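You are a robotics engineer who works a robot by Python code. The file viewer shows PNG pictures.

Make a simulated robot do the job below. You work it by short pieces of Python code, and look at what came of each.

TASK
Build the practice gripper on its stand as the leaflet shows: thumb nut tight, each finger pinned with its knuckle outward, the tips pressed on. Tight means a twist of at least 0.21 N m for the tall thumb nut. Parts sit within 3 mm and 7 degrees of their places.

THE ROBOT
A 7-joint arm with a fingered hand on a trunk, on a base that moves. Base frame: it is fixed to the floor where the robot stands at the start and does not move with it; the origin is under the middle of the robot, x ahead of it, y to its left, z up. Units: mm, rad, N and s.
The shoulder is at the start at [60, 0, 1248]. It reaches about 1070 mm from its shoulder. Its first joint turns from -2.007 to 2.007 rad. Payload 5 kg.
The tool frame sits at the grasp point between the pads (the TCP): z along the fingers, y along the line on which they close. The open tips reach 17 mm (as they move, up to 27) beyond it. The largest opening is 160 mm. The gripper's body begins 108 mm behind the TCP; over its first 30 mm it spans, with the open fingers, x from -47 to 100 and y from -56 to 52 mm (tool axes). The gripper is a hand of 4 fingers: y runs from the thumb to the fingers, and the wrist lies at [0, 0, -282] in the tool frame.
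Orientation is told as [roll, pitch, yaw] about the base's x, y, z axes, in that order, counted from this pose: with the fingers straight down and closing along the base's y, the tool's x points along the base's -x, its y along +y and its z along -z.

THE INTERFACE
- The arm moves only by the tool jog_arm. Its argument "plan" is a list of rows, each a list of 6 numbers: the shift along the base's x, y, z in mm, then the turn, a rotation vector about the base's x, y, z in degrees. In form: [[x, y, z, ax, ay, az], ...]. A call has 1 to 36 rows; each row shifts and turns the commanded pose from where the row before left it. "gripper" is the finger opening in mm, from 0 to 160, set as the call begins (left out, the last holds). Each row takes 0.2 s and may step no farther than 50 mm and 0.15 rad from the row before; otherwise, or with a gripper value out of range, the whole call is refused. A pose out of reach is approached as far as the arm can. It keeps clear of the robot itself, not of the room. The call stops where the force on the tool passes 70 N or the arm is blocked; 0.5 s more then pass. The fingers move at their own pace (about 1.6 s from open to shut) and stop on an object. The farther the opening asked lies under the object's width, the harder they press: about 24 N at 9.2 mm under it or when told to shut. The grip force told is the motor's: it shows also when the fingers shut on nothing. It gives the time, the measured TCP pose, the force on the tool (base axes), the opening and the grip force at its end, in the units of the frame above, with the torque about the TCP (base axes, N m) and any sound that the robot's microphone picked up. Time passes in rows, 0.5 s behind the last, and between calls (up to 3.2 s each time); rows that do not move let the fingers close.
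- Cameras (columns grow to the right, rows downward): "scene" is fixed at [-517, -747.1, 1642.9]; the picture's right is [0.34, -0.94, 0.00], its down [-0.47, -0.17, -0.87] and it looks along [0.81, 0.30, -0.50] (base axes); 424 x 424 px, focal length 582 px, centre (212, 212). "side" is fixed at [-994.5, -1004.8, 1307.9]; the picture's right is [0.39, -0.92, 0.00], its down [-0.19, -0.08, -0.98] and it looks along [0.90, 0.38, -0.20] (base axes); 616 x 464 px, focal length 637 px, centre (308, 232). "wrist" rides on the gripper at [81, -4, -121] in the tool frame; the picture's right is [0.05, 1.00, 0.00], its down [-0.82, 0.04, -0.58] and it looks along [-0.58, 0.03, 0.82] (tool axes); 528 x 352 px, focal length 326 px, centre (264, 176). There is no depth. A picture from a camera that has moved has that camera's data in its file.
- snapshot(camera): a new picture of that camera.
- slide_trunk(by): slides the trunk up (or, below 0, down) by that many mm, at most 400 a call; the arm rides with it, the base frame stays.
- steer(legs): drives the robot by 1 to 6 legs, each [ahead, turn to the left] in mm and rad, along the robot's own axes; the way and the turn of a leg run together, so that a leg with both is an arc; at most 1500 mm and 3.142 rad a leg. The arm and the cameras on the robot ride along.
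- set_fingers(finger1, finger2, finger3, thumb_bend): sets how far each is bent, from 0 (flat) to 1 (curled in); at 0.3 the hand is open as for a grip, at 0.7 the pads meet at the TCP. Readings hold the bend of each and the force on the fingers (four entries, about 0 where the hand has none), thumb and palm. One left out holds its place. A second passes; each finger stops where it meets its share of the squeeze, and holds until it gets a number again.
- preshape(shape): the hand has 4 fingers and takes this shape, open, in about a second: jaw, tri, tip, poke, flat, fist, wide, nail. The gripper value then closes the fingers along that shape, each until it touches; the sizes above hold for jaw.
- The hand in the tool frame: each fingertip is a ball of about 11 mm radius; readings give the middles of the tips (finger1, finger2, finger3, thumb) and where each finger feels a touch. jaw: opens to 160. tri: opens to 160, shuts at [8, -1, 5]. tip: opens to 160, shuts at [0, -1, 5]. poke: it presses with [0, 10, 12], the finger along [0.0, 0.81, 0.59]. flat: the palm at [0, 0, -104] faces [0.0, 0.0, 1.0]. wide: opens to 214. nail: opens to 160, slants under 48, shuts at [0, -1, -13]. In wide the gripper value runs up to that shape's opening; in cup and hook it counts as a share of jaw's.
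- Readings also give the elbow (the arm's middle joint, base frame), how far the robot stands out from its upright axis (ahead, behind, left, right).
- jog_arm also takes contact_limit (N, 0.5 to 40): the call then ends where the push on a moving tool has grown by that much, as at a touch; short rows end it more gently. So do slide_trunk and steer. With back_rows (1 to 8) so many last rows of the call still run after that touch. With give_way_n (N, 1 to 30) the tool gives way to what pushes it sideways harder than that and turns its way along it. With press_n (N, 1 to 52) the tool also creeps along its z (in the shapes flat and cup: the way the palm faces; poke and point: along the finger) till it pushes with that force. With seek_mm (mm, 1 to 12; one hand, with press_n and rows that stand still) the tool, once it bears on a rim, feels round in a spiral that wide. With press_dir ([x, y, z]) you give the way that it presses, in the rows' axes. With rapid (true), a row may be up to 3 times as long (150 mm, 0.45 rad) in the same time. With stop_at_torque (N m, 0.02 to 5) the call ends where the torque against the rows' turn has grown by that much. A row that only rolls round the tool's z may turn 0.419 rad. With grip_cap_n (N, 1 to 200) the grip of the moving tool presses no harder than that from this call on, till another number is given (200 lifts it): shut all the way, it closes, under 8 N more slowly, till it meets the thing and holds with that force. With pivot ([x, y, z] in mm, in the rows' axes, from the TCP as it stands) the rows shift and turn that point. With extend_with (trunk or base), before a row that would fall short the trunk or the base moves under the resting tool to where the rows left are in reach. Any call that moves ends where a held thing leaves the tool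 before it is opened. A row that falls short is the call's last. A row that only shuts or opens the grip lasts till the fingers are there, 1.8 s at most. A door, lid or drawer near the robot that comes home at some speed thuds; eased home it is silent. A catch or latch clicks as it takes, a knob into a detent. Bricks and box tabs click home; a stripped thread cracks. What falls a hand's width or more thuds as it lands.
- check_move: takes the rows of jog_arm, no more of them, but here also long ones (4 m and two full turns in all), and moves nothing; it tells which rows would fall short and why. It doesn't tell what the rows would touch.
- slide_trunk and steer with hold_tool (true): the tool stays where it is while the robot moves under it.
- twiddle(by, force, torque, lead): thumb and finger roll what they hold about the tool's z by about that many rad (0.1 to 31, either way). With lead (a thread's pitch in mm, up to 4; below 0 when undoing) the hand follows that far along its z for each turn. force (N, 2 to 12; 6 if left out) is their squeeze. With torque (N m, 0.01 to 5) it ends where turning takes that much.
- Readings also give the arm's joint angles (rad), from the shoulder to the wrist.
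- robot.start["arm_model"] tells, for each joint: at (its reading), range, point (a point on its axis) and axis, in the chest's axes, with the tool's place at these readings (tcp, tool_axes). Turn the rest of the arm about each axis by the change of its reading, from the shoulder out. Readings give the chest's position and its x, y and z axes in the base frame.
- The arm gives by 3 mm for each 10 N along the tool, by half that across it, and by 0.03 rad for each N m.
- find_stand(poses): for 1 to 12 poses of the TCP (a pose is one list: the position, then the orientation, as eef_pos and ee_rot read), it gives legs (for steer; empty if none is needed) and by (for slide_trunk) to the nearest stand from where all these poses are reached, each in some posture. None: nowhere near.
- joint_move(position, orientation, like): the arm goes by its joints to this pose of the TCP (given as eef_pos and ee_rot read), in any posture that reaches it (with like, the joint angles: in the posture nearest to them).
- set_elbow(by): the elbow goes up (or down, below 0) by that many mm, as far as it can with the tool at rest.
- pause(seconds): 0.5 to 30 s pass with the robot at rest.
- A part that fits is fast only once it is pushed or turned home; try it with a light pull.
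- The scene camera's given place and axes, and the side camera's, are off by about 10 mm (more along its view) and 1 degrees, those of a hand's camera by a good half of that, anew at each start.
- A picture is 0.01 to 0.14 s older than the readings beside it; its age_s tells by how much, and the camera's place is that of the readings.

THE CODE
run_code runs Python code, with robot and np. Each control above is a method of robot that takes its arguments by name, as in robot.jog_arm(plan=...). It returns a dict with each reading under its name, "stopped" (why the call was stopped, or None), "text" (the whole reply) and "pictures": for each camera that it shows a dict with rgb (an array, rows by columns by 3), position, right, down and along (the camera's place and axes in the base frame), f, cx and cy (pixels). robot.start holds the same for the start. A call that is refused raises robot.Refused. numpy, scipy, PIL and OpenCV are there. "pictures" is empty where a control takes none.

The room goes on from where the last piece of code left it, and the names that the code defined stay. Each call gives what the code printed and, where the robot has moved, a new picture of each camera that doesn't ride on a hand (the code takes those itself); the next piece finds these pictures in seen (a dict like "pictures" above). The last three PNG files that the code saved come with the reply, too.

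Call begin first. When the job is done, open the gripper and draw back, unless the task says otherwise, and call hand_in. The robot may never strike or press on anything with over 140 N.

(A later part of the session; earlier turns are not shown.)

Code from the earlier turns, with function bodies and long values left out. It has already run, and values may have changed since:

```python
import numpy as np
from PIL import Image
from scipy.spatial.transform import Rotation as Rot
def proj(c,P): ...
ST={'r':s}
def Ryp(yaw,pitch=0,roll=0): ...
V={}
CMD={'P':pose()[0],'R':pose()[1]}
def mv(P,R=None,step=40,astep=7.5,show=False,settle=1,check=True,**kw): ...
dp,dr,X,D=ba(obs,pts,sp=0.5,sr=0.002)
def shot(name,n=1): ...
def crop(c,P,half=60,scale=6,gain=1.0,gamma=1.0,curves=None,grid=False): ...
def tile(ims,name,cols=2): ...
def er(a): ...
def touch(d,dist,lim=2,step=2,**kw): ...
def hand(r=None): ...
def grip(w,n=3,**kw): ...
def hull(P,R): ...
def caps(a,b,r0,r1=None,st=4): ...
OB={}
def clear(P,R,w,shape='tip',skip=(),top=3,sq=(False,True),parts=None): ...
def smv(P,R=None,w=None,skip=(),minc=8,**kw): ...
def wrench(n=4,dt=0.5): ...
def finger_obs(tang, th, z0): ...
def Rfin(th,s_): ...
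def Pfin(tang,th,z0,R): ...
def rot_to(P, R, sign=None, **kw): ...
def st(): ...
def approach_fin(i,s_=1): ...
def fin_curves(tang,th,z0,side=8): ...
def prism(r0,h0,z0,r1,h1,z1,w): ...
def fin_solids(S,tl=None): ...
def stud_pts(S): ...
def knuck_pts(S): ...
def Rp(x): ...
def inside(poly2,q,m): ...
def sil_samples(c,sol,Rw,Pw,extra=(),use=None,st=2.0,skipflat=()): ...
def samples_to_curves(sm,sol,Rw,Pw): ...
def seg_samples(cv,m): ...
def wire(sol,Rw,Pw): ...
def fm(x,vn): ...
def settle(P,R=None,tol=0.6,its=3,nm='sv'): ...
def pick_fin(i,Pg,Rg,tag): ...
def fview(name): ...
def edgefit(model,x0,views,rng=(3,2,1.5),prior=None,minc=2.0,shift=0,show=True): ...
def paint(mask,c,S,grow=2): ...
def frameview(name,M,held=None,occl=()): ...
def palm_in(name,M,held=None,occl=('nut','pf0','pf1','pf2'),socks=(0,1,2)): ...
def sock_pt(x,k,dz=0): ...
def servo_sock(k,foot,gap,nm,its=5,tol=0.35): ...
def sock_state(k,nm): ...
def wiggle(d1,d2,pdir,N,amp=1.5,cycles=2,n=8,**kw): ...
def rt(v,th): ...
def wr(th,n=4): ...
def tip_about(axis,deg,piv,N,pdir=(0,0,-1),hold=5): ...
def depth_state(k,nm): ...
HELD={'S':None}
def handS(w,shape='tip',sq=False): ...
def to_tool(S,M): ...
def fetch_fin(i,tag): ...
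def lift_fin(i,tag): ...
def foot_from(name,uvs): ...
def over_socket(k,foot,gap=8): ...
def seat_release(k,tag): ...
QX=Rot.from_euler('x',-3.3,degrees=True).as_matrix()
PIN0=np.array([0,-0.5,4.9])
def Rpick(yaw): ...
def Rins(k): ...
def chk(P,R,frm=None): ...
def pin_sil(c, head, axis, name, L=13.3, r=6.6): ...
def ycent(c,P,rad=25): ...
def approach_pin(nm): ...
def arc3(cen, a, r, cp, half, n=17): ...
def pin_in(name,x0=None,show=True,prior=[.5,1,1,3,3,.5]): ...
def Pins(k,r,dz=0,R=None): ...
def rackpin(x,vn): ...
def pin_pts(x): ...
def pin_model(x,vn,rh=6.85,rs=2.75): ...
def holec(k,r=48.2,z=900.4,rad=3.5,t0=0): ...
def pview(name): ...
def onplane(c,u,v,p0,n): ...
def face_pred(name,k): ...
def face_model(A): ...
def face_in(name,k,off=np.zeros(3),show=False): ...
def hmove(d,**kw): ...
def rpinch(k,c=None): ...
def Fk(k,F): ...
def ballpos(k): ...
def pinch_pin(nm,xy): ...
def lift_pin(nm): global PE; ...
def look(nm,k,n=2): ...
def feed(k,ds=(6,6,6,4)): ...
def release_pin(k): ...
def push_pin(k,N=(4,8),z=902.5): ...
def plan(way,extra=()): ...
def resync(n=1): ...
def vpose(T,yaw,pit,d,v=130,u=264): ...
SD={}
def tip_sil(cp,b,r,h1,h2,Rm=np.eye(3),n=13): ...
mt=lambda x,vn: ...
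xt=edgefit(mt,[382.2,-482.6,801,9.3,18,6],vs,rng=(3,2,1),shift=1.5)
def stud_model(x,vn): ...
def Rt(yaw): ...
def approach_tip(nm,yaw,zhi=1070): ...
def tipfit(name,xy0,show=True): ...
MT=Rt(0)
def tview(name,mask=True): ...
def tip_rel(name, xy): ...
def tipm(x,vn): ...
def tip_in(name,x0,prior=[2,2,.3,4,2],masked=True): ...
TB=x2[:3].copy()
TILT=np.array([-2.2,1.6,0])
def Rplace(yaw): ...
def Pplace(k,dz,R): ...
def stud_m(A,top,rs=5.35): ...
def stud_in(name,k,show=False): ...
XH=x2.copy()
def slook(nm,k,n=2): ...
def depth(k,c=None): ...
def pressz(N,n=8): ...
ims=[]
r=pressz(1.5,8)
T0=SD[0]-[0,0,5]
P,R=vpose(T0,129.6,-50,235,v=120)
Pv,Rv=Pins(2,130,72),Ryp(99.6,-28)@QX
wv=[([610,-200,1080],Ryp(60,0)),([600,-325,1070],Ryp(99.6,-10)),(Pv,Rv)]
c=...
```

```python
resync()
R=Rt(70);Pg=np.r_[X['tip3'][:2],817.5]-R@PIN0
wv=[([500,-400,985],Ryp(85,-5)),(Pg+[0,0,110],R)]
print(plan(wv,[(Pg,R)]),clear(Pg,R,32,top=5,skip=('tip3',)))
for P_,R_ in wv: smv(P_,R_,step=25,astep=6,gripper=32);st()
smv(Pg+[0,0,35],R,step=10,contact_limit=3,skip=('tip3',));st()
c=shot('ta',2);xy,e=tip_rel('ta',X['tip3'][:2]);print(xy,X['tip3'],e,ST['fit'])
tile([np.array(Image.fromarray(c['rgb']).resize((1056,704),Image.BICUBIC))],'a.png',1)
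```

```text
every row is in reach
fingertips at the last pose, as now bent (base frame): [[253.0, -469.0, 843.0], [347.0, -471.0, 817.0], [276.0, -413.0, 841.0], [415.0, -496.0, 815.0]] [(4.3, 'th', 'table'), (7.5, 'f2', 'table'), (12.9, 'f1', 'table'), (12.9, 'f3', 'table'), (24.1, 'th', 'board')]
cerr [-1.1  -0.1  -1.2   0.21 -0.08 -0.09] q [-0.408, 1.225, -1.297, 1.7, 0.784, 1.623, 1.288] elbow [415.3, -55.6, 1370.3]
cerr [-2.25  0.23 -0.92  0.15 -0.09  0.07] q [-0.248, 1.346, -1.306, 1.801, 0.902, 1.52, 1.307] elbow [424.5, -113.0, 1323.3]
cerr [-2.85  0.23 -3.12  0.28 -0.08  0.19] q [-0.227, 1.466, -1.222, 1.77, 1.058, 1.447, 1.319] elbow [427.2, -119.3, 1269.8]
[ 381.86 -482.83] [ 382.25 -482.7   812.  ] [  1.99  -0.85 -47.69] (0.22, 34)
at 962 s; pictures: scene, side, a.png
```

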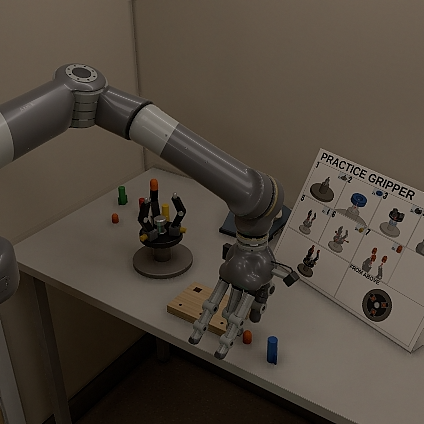

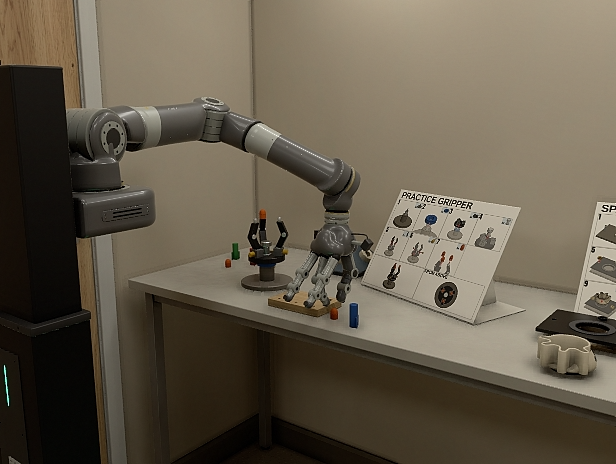

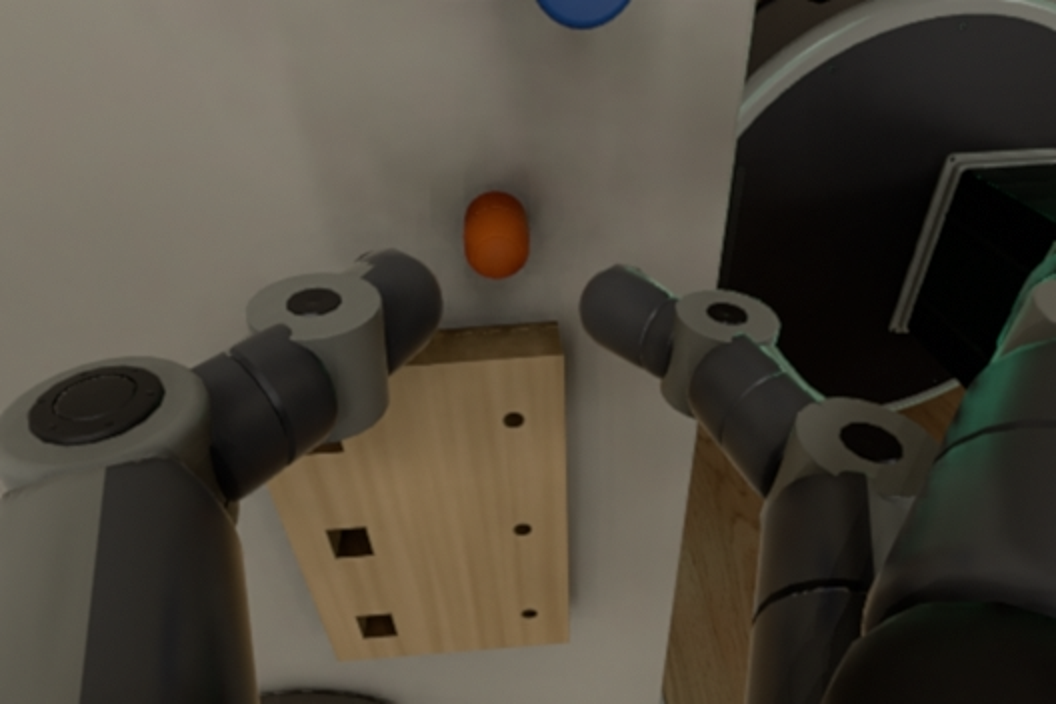

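```python
def pinch_tip(nm,yaw,xy,e):
    ty=er(yaw+90)*0.9
    mv(CMD['P']+[e[0],e[1],e[2]+21]-ty,step=6,contact_limit=3)
    shot('tb',2);xy,e=tip_rel('tb',xy);print(xy,e)
    mv(CMD['P']+(np.r_[e[:2],0]-ty)*.8+[0,0,-2],step=2,contact_limit=3)
    r=touch([0,0,-1],9,lim=2.5,step=1)
    shot('tb',2);xy,e=tip_rel('tb',xy);print(xy,e,r.get('touch'))
    mv(CMD['P']+(np.r_[e[:2],0]-ty)*.7+[0,0,1.4],check=False)
    for it in range(3):
        shot('tb',2);xy,e=tip_rel('tb',xy);eh=Rot.from_euler('z',-yaw,degrees=True).apply(e-ty);print(xy,eh)
        if abs(eh[0])<.7 and abs(eh[1])<.9: break
        if it<2: mv(CMD['P']+(np.r_[e[:2],0]-ty)*.7,check=False)
    ST['eh']=eh
    grip(23,n=3);c=shot('tc',2);im1=crop(c,(255,150),42,6,gain=1.5)
    grip(0,n=8,grip_cap_n=14);c=shot('td',2);im2=crop(c,(255,150),42,6,gain=1.5)
    print(wrench(2));tile([im1,im2],'a.png')
pinch_tip('tip3',70,xy,e)
```

```text
[ 381.97 -482.28] [ -1.26   0.66 -22.94]
t 967.2 pos [382.8, -484.2, 821.2] rot [0.056, -0.004, 1.225] F [-0.9, -1.4, -0.3] M [-0.01, -0.04, 0.0] w 31.6 ff 0.0 stop stopped in row 9: the force on the tool changed by as much as was asked; the commanded pose now lies on the row's line, as far along as the tool got
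[ 381.41 -482.54] [ -1.15   0.94 -14.27] [None, None, None, [3.4, -31.6, 19.7]]
[ 382.29 -482.41] [  0.34   0.47 -15.54]
t 969.2 pos [383.6, -483.0, 821.4] rot [0.056, -0.004, 1.225] F [-1.1, 0.1, -0.4] M [0.01, 0.01, -0.02] w 21.4 ff 0.0 stop None
  w 21.4 ff 0.0 [0.0, 0.0, 0.1, 0.0, 0.0, 0.0] tips [[30.0, 123.5, -15.7], [-0.3, 22.0, 7.2], [-30.1, 123.4, -14.8], [-0.1, -25.1, 4.8]] touch None sound None
t 971.6 pos [383.6, -483.0, 821.4] rot [0.056, -0.004, 1.225] F [-0.6, 0.0, 0.0] M [-0.03, 0.0, 0.03] w 14.0 ff 14.1 stop None
  w 14.0 ff 14.1 [0.0, 12.3, 0.1, 0.0, 12.3, 0.0] tips [[29.8, 95.1, 5.3], [0.4, 17.1, 5.7], [-30.5, 96.2, 4.8], [0.4, -19.5, 3.7]] touch [None, [0.3, 8.8, 5.2], None, [-0.2, -8.8, 4.9]] sound None
(array([ 0.04,  0.09, -0.1 ]), array([-0.01,  0.01, -0.01]))
at 973 s; pictures: scene, side, a.png
```

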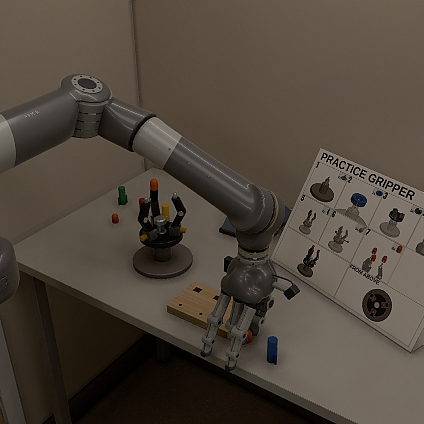

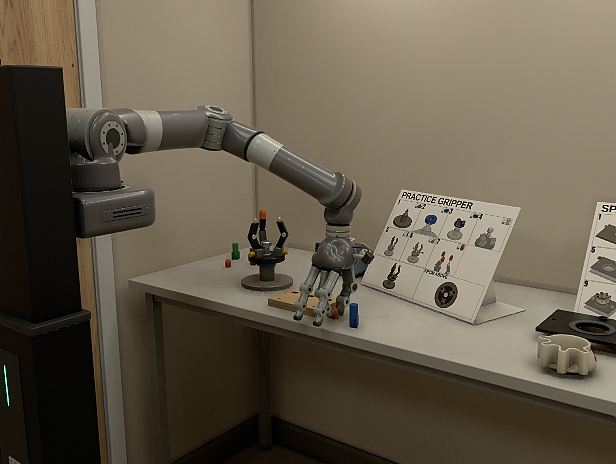

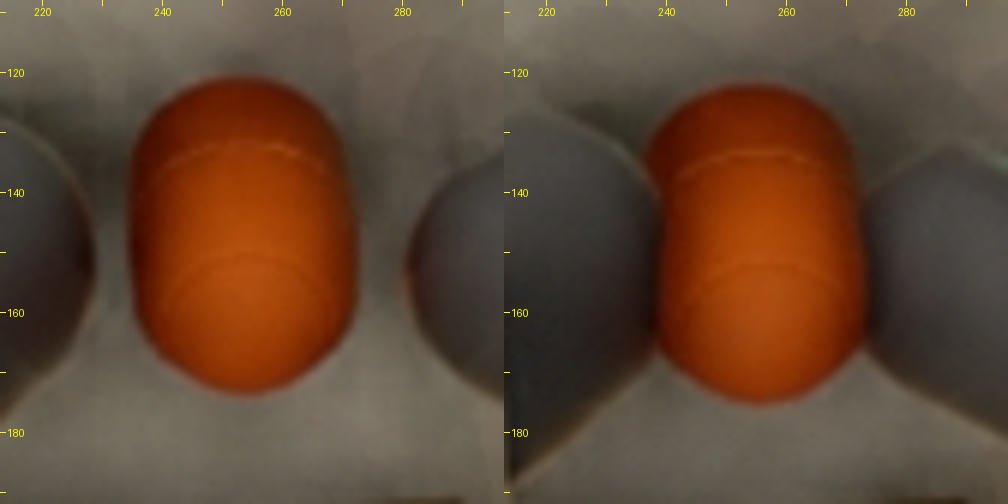

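```python
def lift_tip(nm):
    global TB,XH,TILT
    x0,tv=tip_in('tc',np.r_[MT@PIN0+[0,0,-15.6],0,0],masked=False,prior=[3,3,.3,3,3])
    mv(CMD['P']+[0,0,30],step=5,contact_limit=5);hand();del OB[nm]
    shot('te',3);x2,tv=tip_in('te',x0+[0,.6,0,0,0])
    HELD['S']=to_tool(caps(x2[:3]+[0,0,8],x2[:3]+[0,0,17],9.2),MT)
    TB=x2[:3].copy();XH=x2.copy();TILT=np.r_[x2[3:5]-x0[3:5],0];print('TB',TB,'TILT',TILT)
lift_tip('tip3')
smv(CMD['P']+[0,0,60],step=15)
R=Rplace(99.6);wv=[([440,-400,1060],Rt(80)),(Pplace(2,55,R),R)]
print(plan(wv,[(Pplace(2,-14,R),R)]),clear(Pplace(2,-13,R),R,14,top=3,skip=('pf2',)))
for P_,R_ in wv: smv(P_,R_,step=25,astep=6);st()
smv(Pplace(2,25,R),R,step=8,contact_limit=3);st()
e,im0=slook('u0',2,3);print(Fk(2,e))
tile([crop('u0',(253,115),50,7,gain=2,gamma=.8),crop('Tu0',(253,115),50,7,gain=2,gamma=.8,curves=ST['sc']+[cv for cv,m in tipm(XH,'Tu0')])],'a.png',2)
```

```text
fit [ -0.14  -0.51 -20.32   0.04   0.37] rms px 0.2 n 39 shifts 
  w 14.0 ff 14.3 [0.0, 12.3, 0.0, 0.0, 12.4, 0.0] tips [[30.5, 93.6, 4.8], [0.4, 17.1, 5.7], [-30.1, 96.2, 5.1], [0.4, -19.5, 3.7]] touch [None, [-0.2, 8.4, 6.3], None, [0.0, -9.3, 4.9]] sound None
fit [  0.41   0.08 -20.26  -0.4    1.54] rms px 0.12 n 25 shifts 
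TB [  0.41   0.08 -20.26] TILT [-0.44  1.17  0.  ]
every row is in reach
fingertips at the last pose, as now bent (base frame): [[504.0, -284.0, 1006.0], [575.0, -241.0, 1001.0], [492.0, -225.0, 1008.0], [610.0, -235.0, 1001.0]] [(38.5, 'th', 'pt0'), (43.4, 'th', 'pf0'), (45.6, 'f2', 'pf1')]
cerr [-2.5  -0.3  -0.5   0.05 -0.04 -0.19] q [-0.518, 1.114, -1.457, 1.841, 0.604, 1.637, 1.333] elbow [388.3, -17.5, 1411.7]
cerr [-1.06 -0.5  -0.21  0.24 -0.21  0.04] q [-0.764, 1.131, -1.395, 1.588, 0.543, 1.742, 1.442] elbow [373.1, 65.9, 1404.2]
cerr [ 0.04  0.8   0.29  0.24 -0.21  0.04] q [-0.766, 1.169, -1.37, 1.616, 0.607, 1.693, 1.445] elbow [375.6, 70.6, 1391.0]
u0 stud-tip [  0.87   1.57 -24.98] pred [  0.47  -0.86 -25.03] (0.13, 27) F [0.0, 0.3, -0.2]
[ -1.4    1.12 -24.98]
at 982 s; pictures: scene, side, a.png
```

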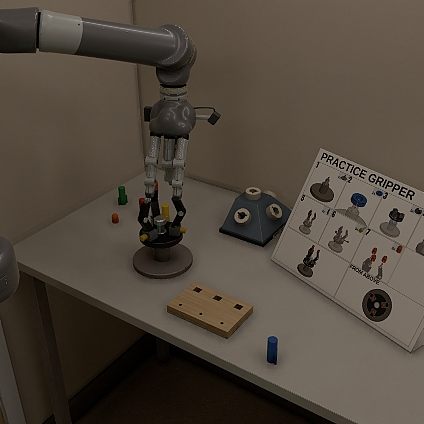

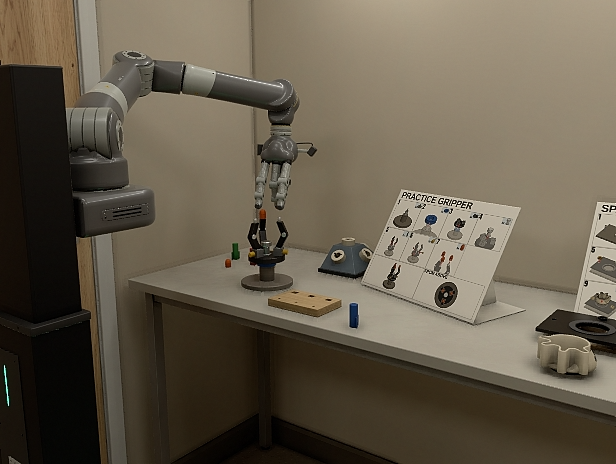

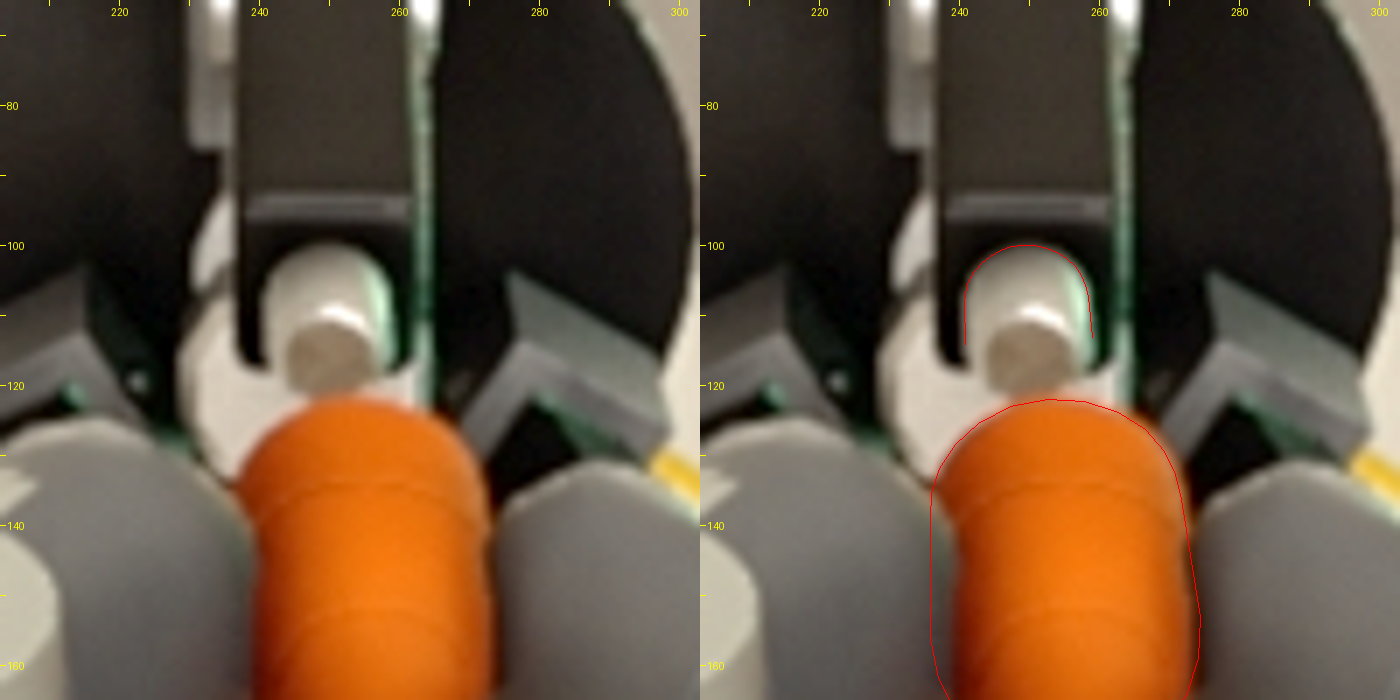

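```python
def stud_m(A,top,rs=5.35):
    def m(x,vn):
        cp=V[vn]['position'];a=-A[:,2];b=np.array(x[:3])+a*11.6
        b0=arc3(b,a,rs,cp,'near',17);out=[(b0,1)]
        if top:
            b1=arc3(b-a*7,a,rs,cp,'near',17);out+=[(np.array([b0[0],b1[0]]),3),(np.array([b0[-1],b1[-1]]),3)]
        return out
    return m
def center_tip(k):
    e,im0=slook('u0',k,3)
    mv(CMD['P']+[e[0],e[1],e[2]+8],step=5,contact_limit=3)
    e,im1=slook('u1',k,3)
    mv(CMD['P']+[e[0]*.8,e[1]*.8,e[2]+4],step=2,contact_limit=3)
    e,im2=slook('u1',k,3);print(Fk(k,e))
    tile([im0,im1,im2],'a.png',3);return e
e=center_tip(2)
```

```text
u0 stud-tip [  1.05   0.89 -25.  ] pred [  0.47  -0.86 -25.03] (0.12, 27) F [0.0, 0.3, -0.2]
u1 stud-tip [ 0.69 -1.74 -7.32] pred [ 0.37 -2.84 -7.34] (0.09, 26) F [-1.0, -0.2, -0.8]
u1 stud-tip [-0.25 -0.01 -4.64] pred [-0.47 -0.12 -4.64] (0.08, 20) F [-0.7, -0.5, 0.0]
[-0.03 -0.25 -4.64]
at 984 s; pictures: scene, side, a.png
```

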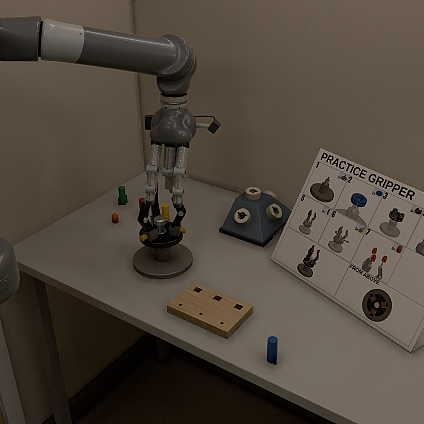

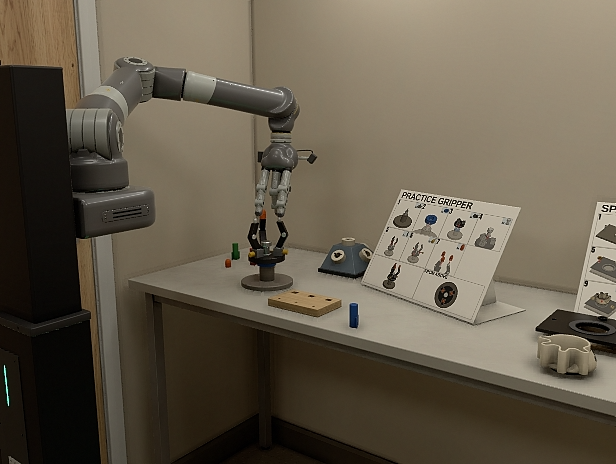

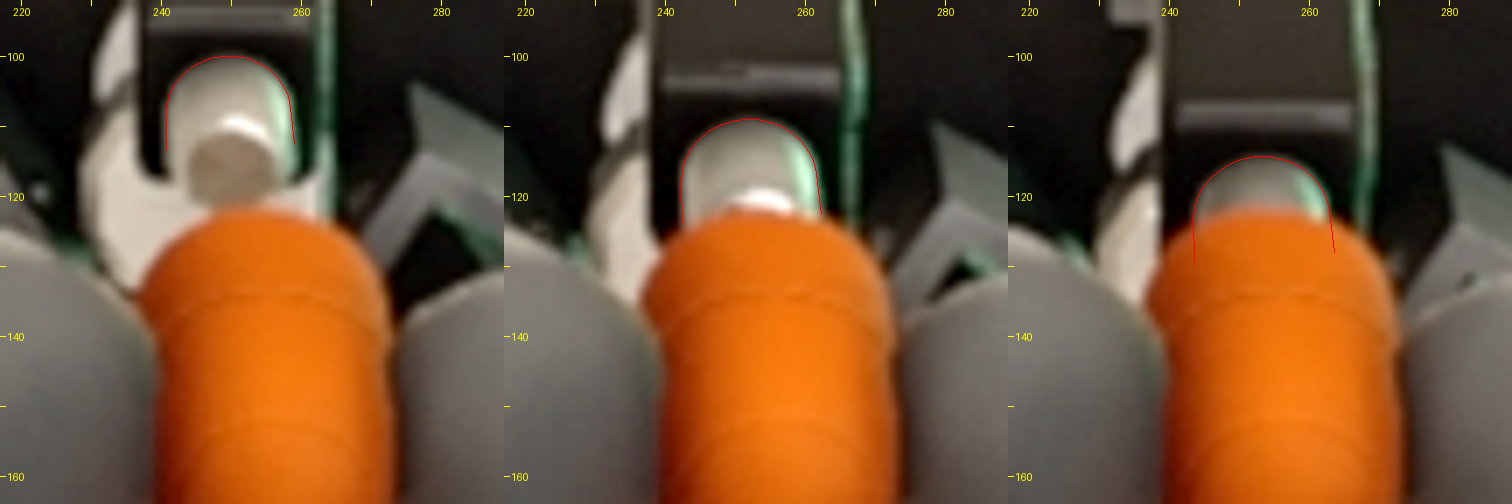

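```python
def lower_tip(k,ds=(6,5,7)):
    ims=[]
    for d in ds:
        r=touch([0,0,-1],d,lim=2.5,step=1)
        c=shot('u2',2);print('depth',depth(k,c),Fk(k,wrench(2)[0]),r.get('sound'));ims.append(crop(c,(253,138),42,6,gain=2,gamma=.8))
        if r['stopped']: break
    tile(ims,'a.png',3);hand()
lower_tip(2)
```

```text
t 985.6 pos [593.9, -239.2, 1018.1] rot [0.061, -0.024, 1.739] F [0.4, 0.4, -0.2] M [0.03, -0.01, 0.02] w 13.9 ff 14.1 stop None
depth 1.8 [-0.12  0.1   0.4 ] None
t 987.9 pos [592.7, -237.9, 1017.8] rot [0.061, -0.024, 1.739] F [-0.8, 0.4, 0.5] M [0.03, 0.01, -0.02] w 13.9 ff 14.8 stop stopped in row 4: the force on the tool changed by as much as was asked; the commanded pose now lies on the row's line, as far along as the tool got
depth 3.5 [-0.66 -0.07  0.35] None
  w 13.9 ff 13.7 [0.0, 12.4, 0.1, 0.0, 12.5, 0.0] tips [[30.5, 93.6, 4.8], [-0.2, 17.5, 5.9], [-30.1, 96.2, 5.1], [0.4, -19.5, 3.7]] touch [None, [0.2, 8.6, 6.6], None, [0.4, -9.3, 4.5]] sound None
at 989 s; pictures: scene, side, a.png
```

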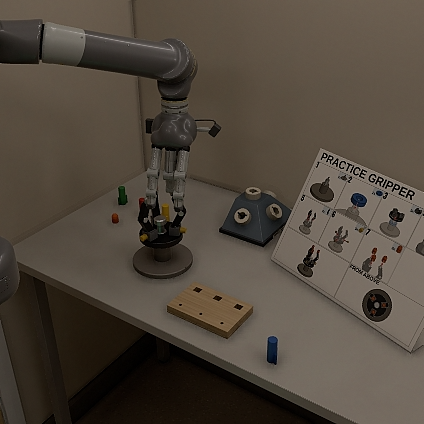

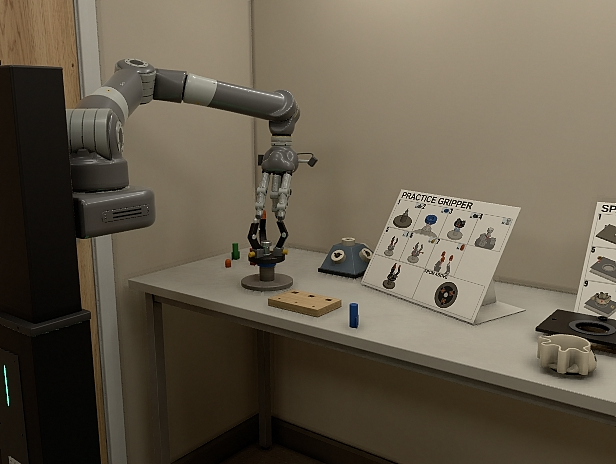

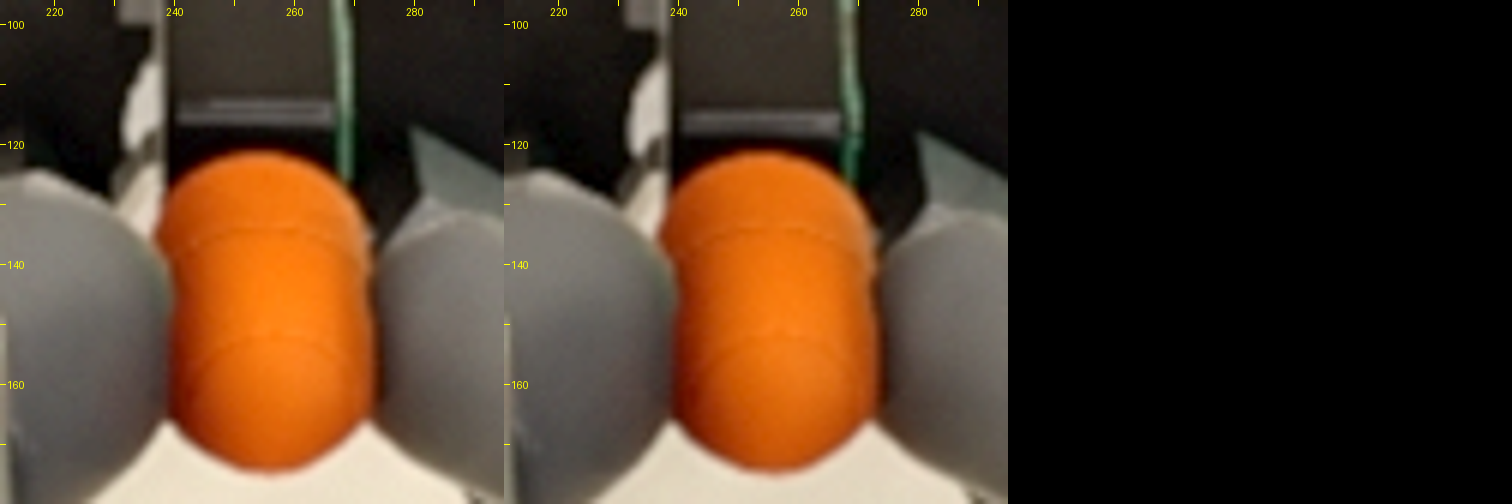

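```python
def press_tip(k,Ns=(6,8,10,13,16)):
    ims=[]
    for N in Ns:
        r=pressz(N);c=shot('u3',2)
        print(N,'depth',depth(k,c),Fk(k,r.get('mean force',r['force'])),r.get('sound'),r['stopped'],r['touch'],r['width']);ims.append(crop(c,(253,138),42,6,gain=2,gamma=.8))
    tile(ims,'a.png',3)
press_tip(2)
```

```text
6 depth 8.3 [-0.43 -0.07  3.6 ] None None [None, [0.6, 9.0, 6.4], None, [-0.3, -8.6, 4.7]] 14.0
8 depth 9.5 [-0.8   0.    7.09] None None [None, [0.3, 9.2, 6.1], None, [0.5, -8.5, 4.8]] 14.1
10 depth 12.6 [-1.2  -0.01  7.93] None None [None, [0.2, 9.3, 6.2], None, [-0.2, -8.9, 5.5]] 14.3
13 depth 12.8 [-1.92 -0.1  11.57] None None [None, [0.1, 8.5, 5.9], None, [-0.8, -8.8, 5.4]] 14.7
16 depth 13.5 [-1.8   0.85 15.33] None None [None, [0.2, 8.6, 6.0], None, [0.1, -8.9, 5.0]] 14.7
at 998 s; pictures: scene, side, a.png
```

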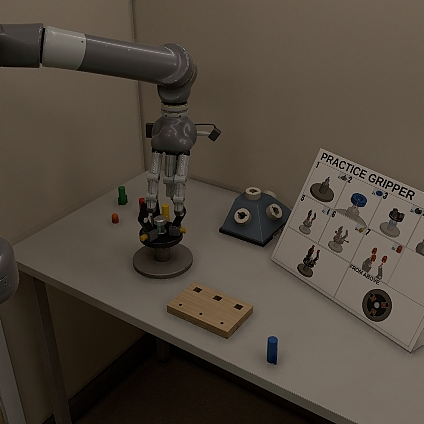

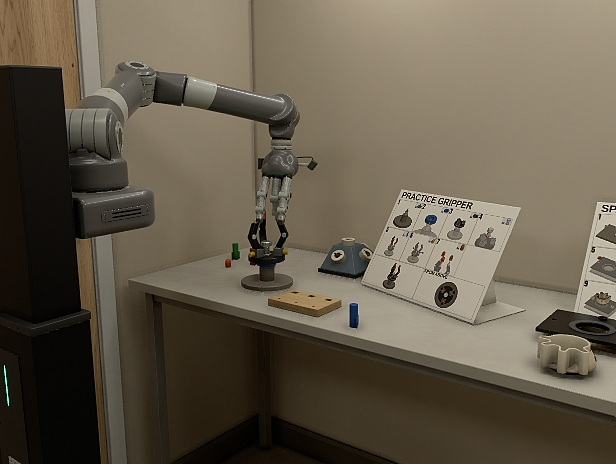

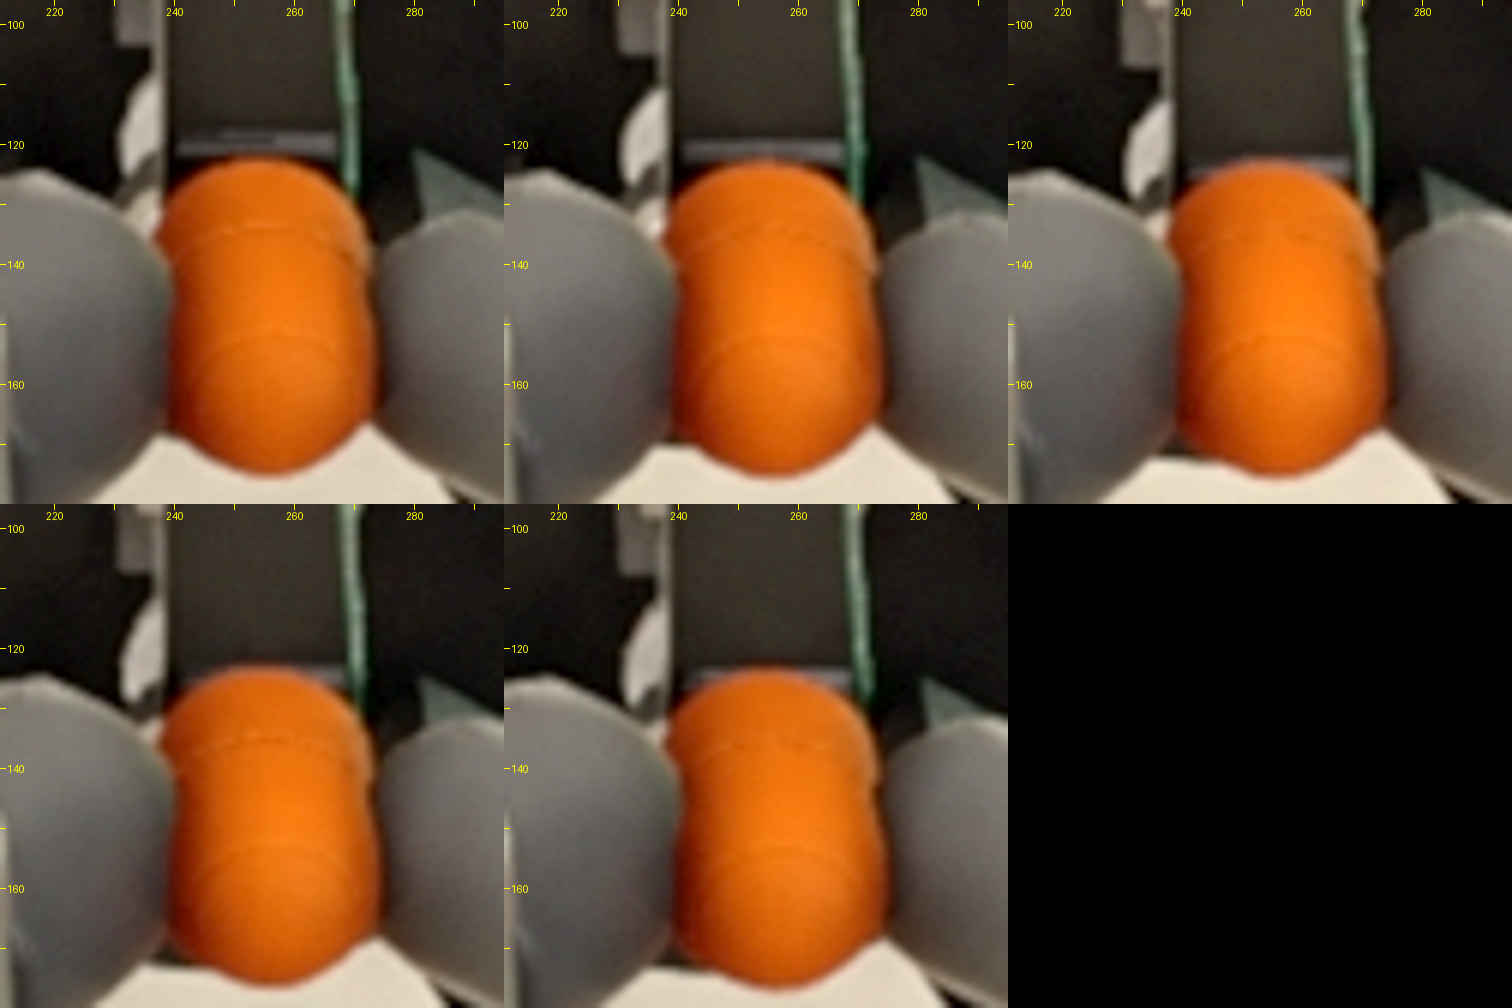

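```python
def pull_test(k):
    r=pressz(1,10);print('rest',depth(k),Fk(k,wrench(2)[0]))
    for i in range(8):
        mv(CMD['P']+[0,0,.7],check=False);F=Fk(k,wrench(1)[0]);c=shot('u6',1);print('  up',depth(k,c),F)
        if F[2]<-2.5: break
    return crop(c,(253,138),42,6,gain=2,gamma=.8)
def release_tip(k):
    r=pressz(15,12);c=shot('u3',2);print('depth',depth(k,c),Fk(k,r.get('mean force',r['force'])));ims=[crop(c,(253,138),42,6,gain=2,gamma=.8)]
    r=pressz(1,10)
    grip(22,n=3);grip(32,n=3,grip_cap_n=200);HELD['S']=None
    c=shot('u4',2);ims.append(crop(c,(253,138),42,6,gain=2,gamma=.8))
    resync();mv(CMD['P']+[0,0,34],step=6,contact_limit=3)
    OB['pt%d'%k]=caps(np.r_[SD[k][:2],994],np.r_[SD[k][:2],1006],9.5)
    return ims
ims=[pull_test(2)]+release_tip(2);tile(ims,'a.png',3)
```

```text
rest 12.2 [-0.63  0.03  0.63]
  up 12.4 [-1.68 -0.32  0.33]
  up 12.4 [-2.94  0.31  0.13]
  up 11.9 [-3.01  1.47 -1.37]
  up 11.1 [-1.46 -0.12 -2.6 ]
depth 14.2 [-2.47  0.64 13.44]
t 1012.2 pos [594.4, -239.4, 1008.6] rot [0.067, -0.02, 1.739] F [0.2, 0.9, 0.0] M [0.02, 0.0, -0.02] w 22.1 ff 0.2 stop None
  w 22.1 ff 0.2 [0.0, 0.0, 0.1, 0.0, 0.0, 0.0] tips [[30.0, 121.5, -12.2], [0.5, 21.0, 5.8], [-30.3, 122.9, -14.0], [-0.1, -24.3, 4.2]] touch None sound None
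t 1013.2 pos [594.4, -239.4, 1008.6] rot [0.067, -0.02, 1.739] F [-0.2, 0.1, 0.7] M [-0.01, -0.04, -0.02] w 31.8 ff 0.2 stop None
  w 31.8 ff 0.2 [0.0, 0.0, 0.0, 0.0, 0.0, 0.1] tips [[29.9, 123.0, -13.7], [0.7, 25.7, 7.1], [-30.7, 125.2, -14.8], [-0.1, -29.4, 3.8]] touch None sound None
at 1015 s; pictures: scene, side, a.png
```

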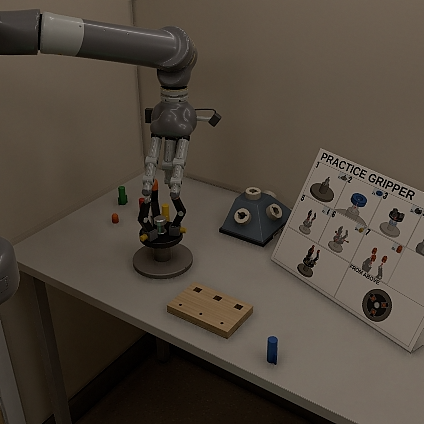

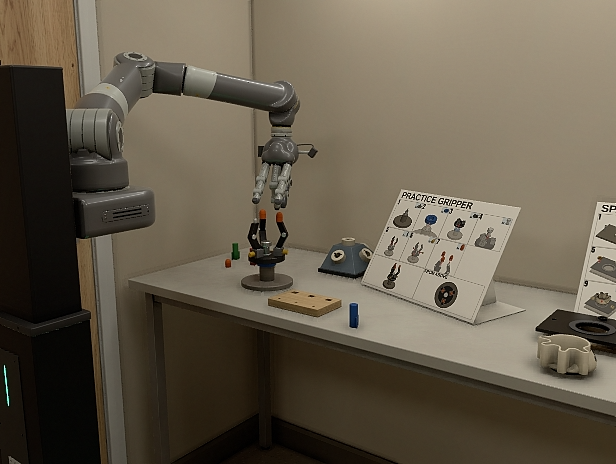

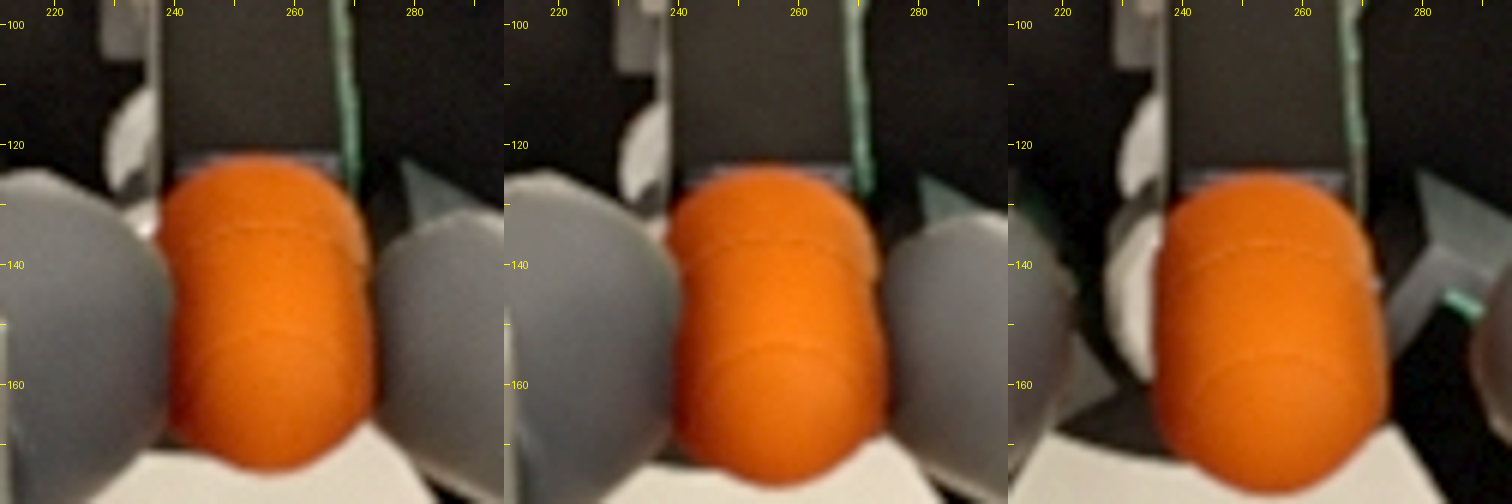

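```python
def elb(): e=np.array(ST['r']['elbow']);return round(e[:2]@np.array([.243,.970]))
R=Rt(87);Pg=np.r_[X['tip1'][:2],817.5]-R@PIN0
print(clear(Pg,R,32,top=8,skip=('tip1',)),hull(Pg,R))
wv=[(np.r_[CMD['P'][:2],1075],Rt(99)),([660,-110,1075],Rt(92)),(np.r_[Pg[:2],1060],R),(Pg+[0,0,110],R)]
print(plan(wv,[(Pg,R)]))
for P_,R_ in wv: smv(P_,R_,step=25,astep=6,gripper=32);st();print('elbow t',elb())
smv(Pg+[0,0,35],R,step=10,contact_limit=3,skip=('tip1',));st();print('elbow t',elb())
c=shot('ta',2);xy,e=tip_rel('ta',X['tip1'][:2]);print(xy,X['tip1'],e,ST['fit'])
tile([np.array(Image.fromarray(c['rgb']).resize((1056,704),Image.BICUBIC))],'a.png',1)
```

```text
[(4.3, 'th', 'table'), (7.5, 'f2', 'table'), (12.9, 'f1', 'table'), (12.9, 'f3', 'table'), (27.5, 'th', 'green'), (30.9, 'th', 'red'), (74.3, 'body', 'red'), (80.3, 'f2', 'red')] {'back': 219, 'left': 93, 'zmin': 799, 'leaf': 305}
every row is in reach
fingertips at the last pose, as now bent (base frame): [[599.0, -12.0, 845.0], [698.0, 13.0, 817.0], [602.0, 48.0, 845.0], [753.0, 10.0, 817.0]]
cerr [-0.9   1.08  0.3   0.09 -0.19  0.06] q [-0.782, 1.126, -1.401, 1.607, 0.553, 1.714, 1.463] elbow [370.0, 72.0, 1408.0]
elbow t 160
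cerr [-1.6  -1.3  -0.4   0.11  0.08 -0.1 ] q [-0.918, 1.218, -1.429, 1.426, 0.571, 1.859, 1.792] elbow [358.9, 124.2, 1375.7]
elbow t 208
cerr [-0.68  0.39  1.5   0.06 -0.04  0.09] q [-0.927, 1.33, -1.442, 1.096, 0.628, 1.983, 2.129] elbow [365.1, 133.7, 1331.0]
elbow t 218
cerr [-0.68  0.39  0.38  0.06 -0.04  0.09] q [-0.934, 1.506, -1.384, 1.136, 0.857, 1.787, 2.194] elbow [369.1, 140.5, 1262.7]
elbow t 226
cerr [-2.28  2.39 -0.32  0.06 -0.04  0.09] q [-0.92, 1.595, -1.342, 1.105, 0.956, 1.688, 2.25] elbow [372.5, 139.2, 1220.3]
elbow t 226
[725.32  12.09] [725.3  11.5 812. ] [  1.5   -1.32 -50.64] (0.21, 34)
at 1025 s; pictures: scene, side, a.png
```

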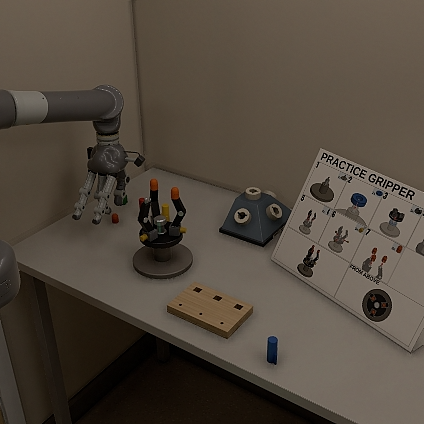

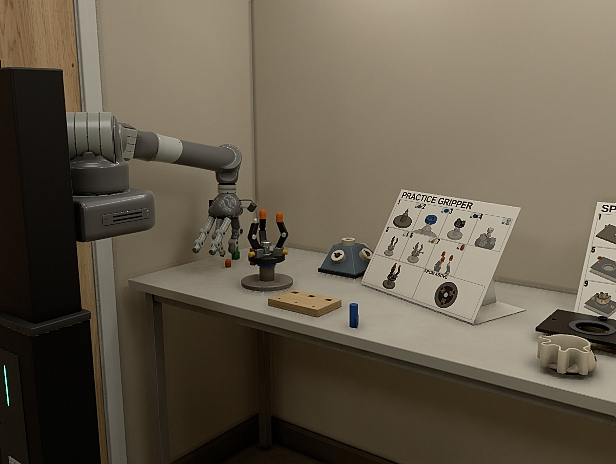

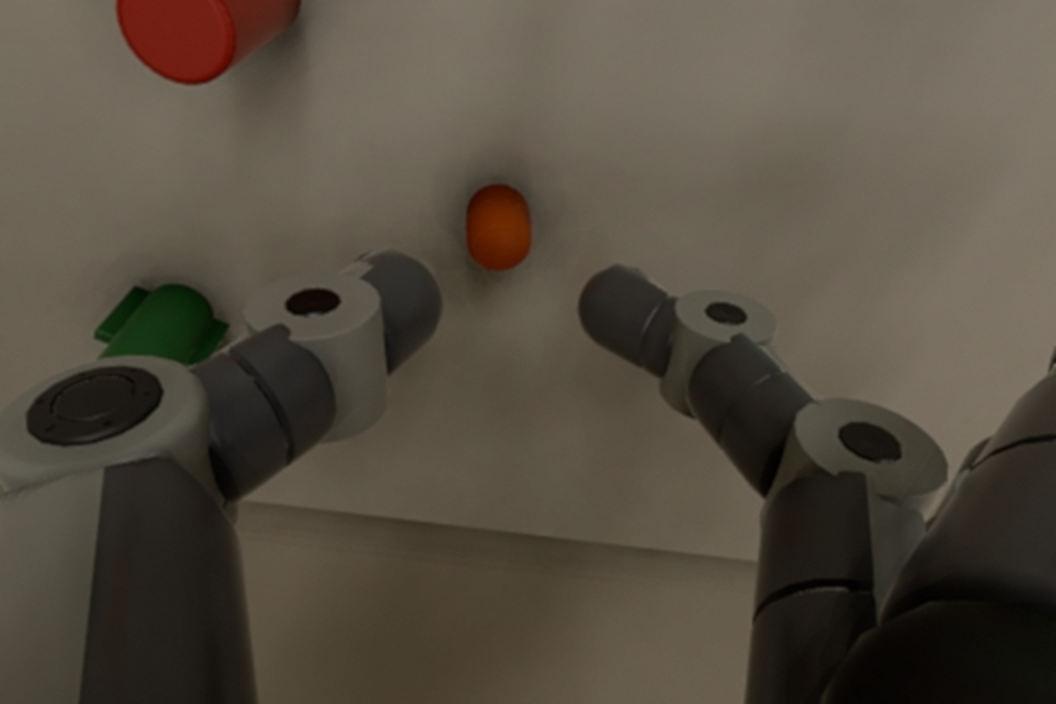

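```python
pinch_tip('tip1',87,xy,e)
```

```text
[725.59  10.97] [ -1.89   0.38 -21.38]
t 1029.6 pos [726.1, 12.0, 821.1] rot [0.052, -0.001, 1.52] F [-0.1, 1.2, 1.4] M [0.01, -0.05, -0.01] w 30.8 ff 0.0 stop stopped in row 9: the force on the tool changed by as much as was asked; the commanded pose now lies on the row's line, as far along as the tool got
[724.82  11.4 ] [ -1.84  -0.13 -14.08] [None, None, None, [0.8, -32.3, 19.4]]
[724.45  10.61] [  0.97  -0.43 -14.22]
[725.98  11.94] [  1.23  -0.36 -15.76]
[725.2   11.45] [ -0.57  -0.79 -14.1 ]
t 1033.0 pos [725.2, 12.3, 821.3] rot [0.056, -0.001, 1.519] F [-0.4, 0.9, 0.7] M [0.01, -0.01, -0.02] w 21.0 ff 1.0 stop None
  w 21.0 ff 1.0 [0.0, 0.0, 0.0, 0.0, 0.1, 0.1] tips [[29.8, 109.1, -2.4], [0.2, 19.1, 5.0], [-30.4, 111.2, -4.6], [0.0, -22.6, 3.6]] touch None sound None
t 1033.7 pos [725.1, 12.3, 821.2] rot [0.055, -0.002, 1.52] F [0.1, -0.8, -0.7] M [-0.03, -0.02, 0.0] w 18.8 ff 13.2 stop stopped in row 1: the held thing left the tool; the commanded pose is now the measured one
  w 18.8 ff 13.2 [0.1, 9.6, 0.0, 0.0, 9.4, 0.0] tips [[29.8, 109.1, -2.4], [-1.0, 16.1, 4.9], [-29.8, 110.3, -3.4], [-0.6, -20.1, 3.4]] touch [None, [-1.0, 8.7, 4.9], None, [1.7, -9.9, 4.0]] sound None
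(array([-0.1 , -0.11,  0.17]), array([0.01, 0.01, 0.  ]))
at 1035 s; pictures: scene, side, a.png
```

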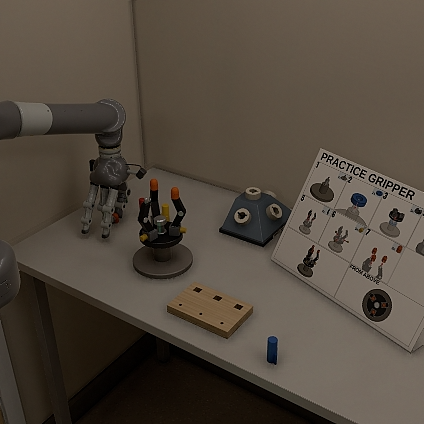

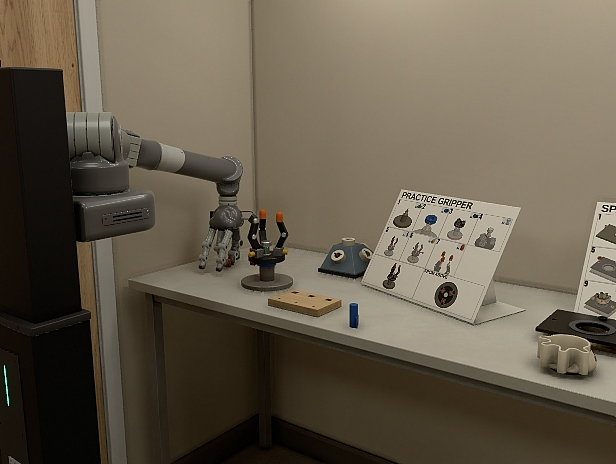

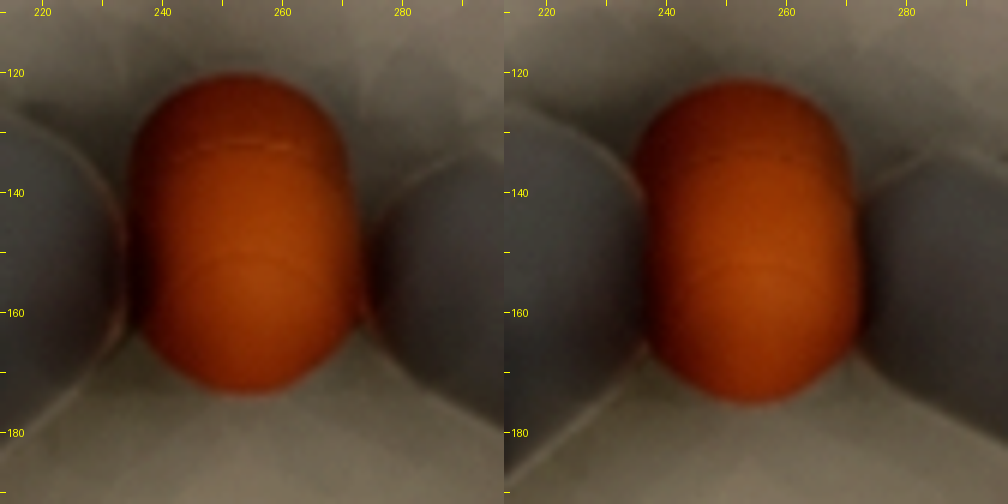

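```python
hand();resync()
r=grip(0,n=6,grip_cap_n=14);c=shot('td',2);print(wrench(2))
tile([crop('tc',(255,150),42,6,gain=1.5),crop(c,(255,150),42,6,gain=1.5)],'a.png')
```

```text
w 18.1 ff 14.0 [0.0, 11.3, 0.1, 0.0, 11.2, 0.1] tips [[30.4, 95.7, 4.6], [-1.0, 16.1, 4.9], [-30.0, 96.5, 4.5], [-0.6, -20.1, 3.4]] touch [None, [-0.9, 8.3, 5.2], None, [0.5, -10.0, 3.5]] sound None
t 1036.0 pos [725.1, 12.3, 821.2] rot [0.055, -0.002, 1.52] F [0.2, 0.9, 0.3] M [-0.01, -0.01, 0.0] w 18.1 ff 13.8 stop None
  w 18.1 ff 13.8 [0.0, 11.2, 0.1, 0.0, 11.3, 0.1] tips [[30.4, 95.7, 4.6], [-1.0, 16.1, 4.9], [-30.2, 96.4, 3.7], [-0.6, -20.1, 3.4]] touch [None, [-1.7, 8.1, 4.8], None, [1.3, -9.9, 4.1]] sound None
(array([ 0.15,  0.18, -0.06]), array([-0.01, -0.01,  0.01]))
at 1037 s; pictures: scene, side, a.png
```

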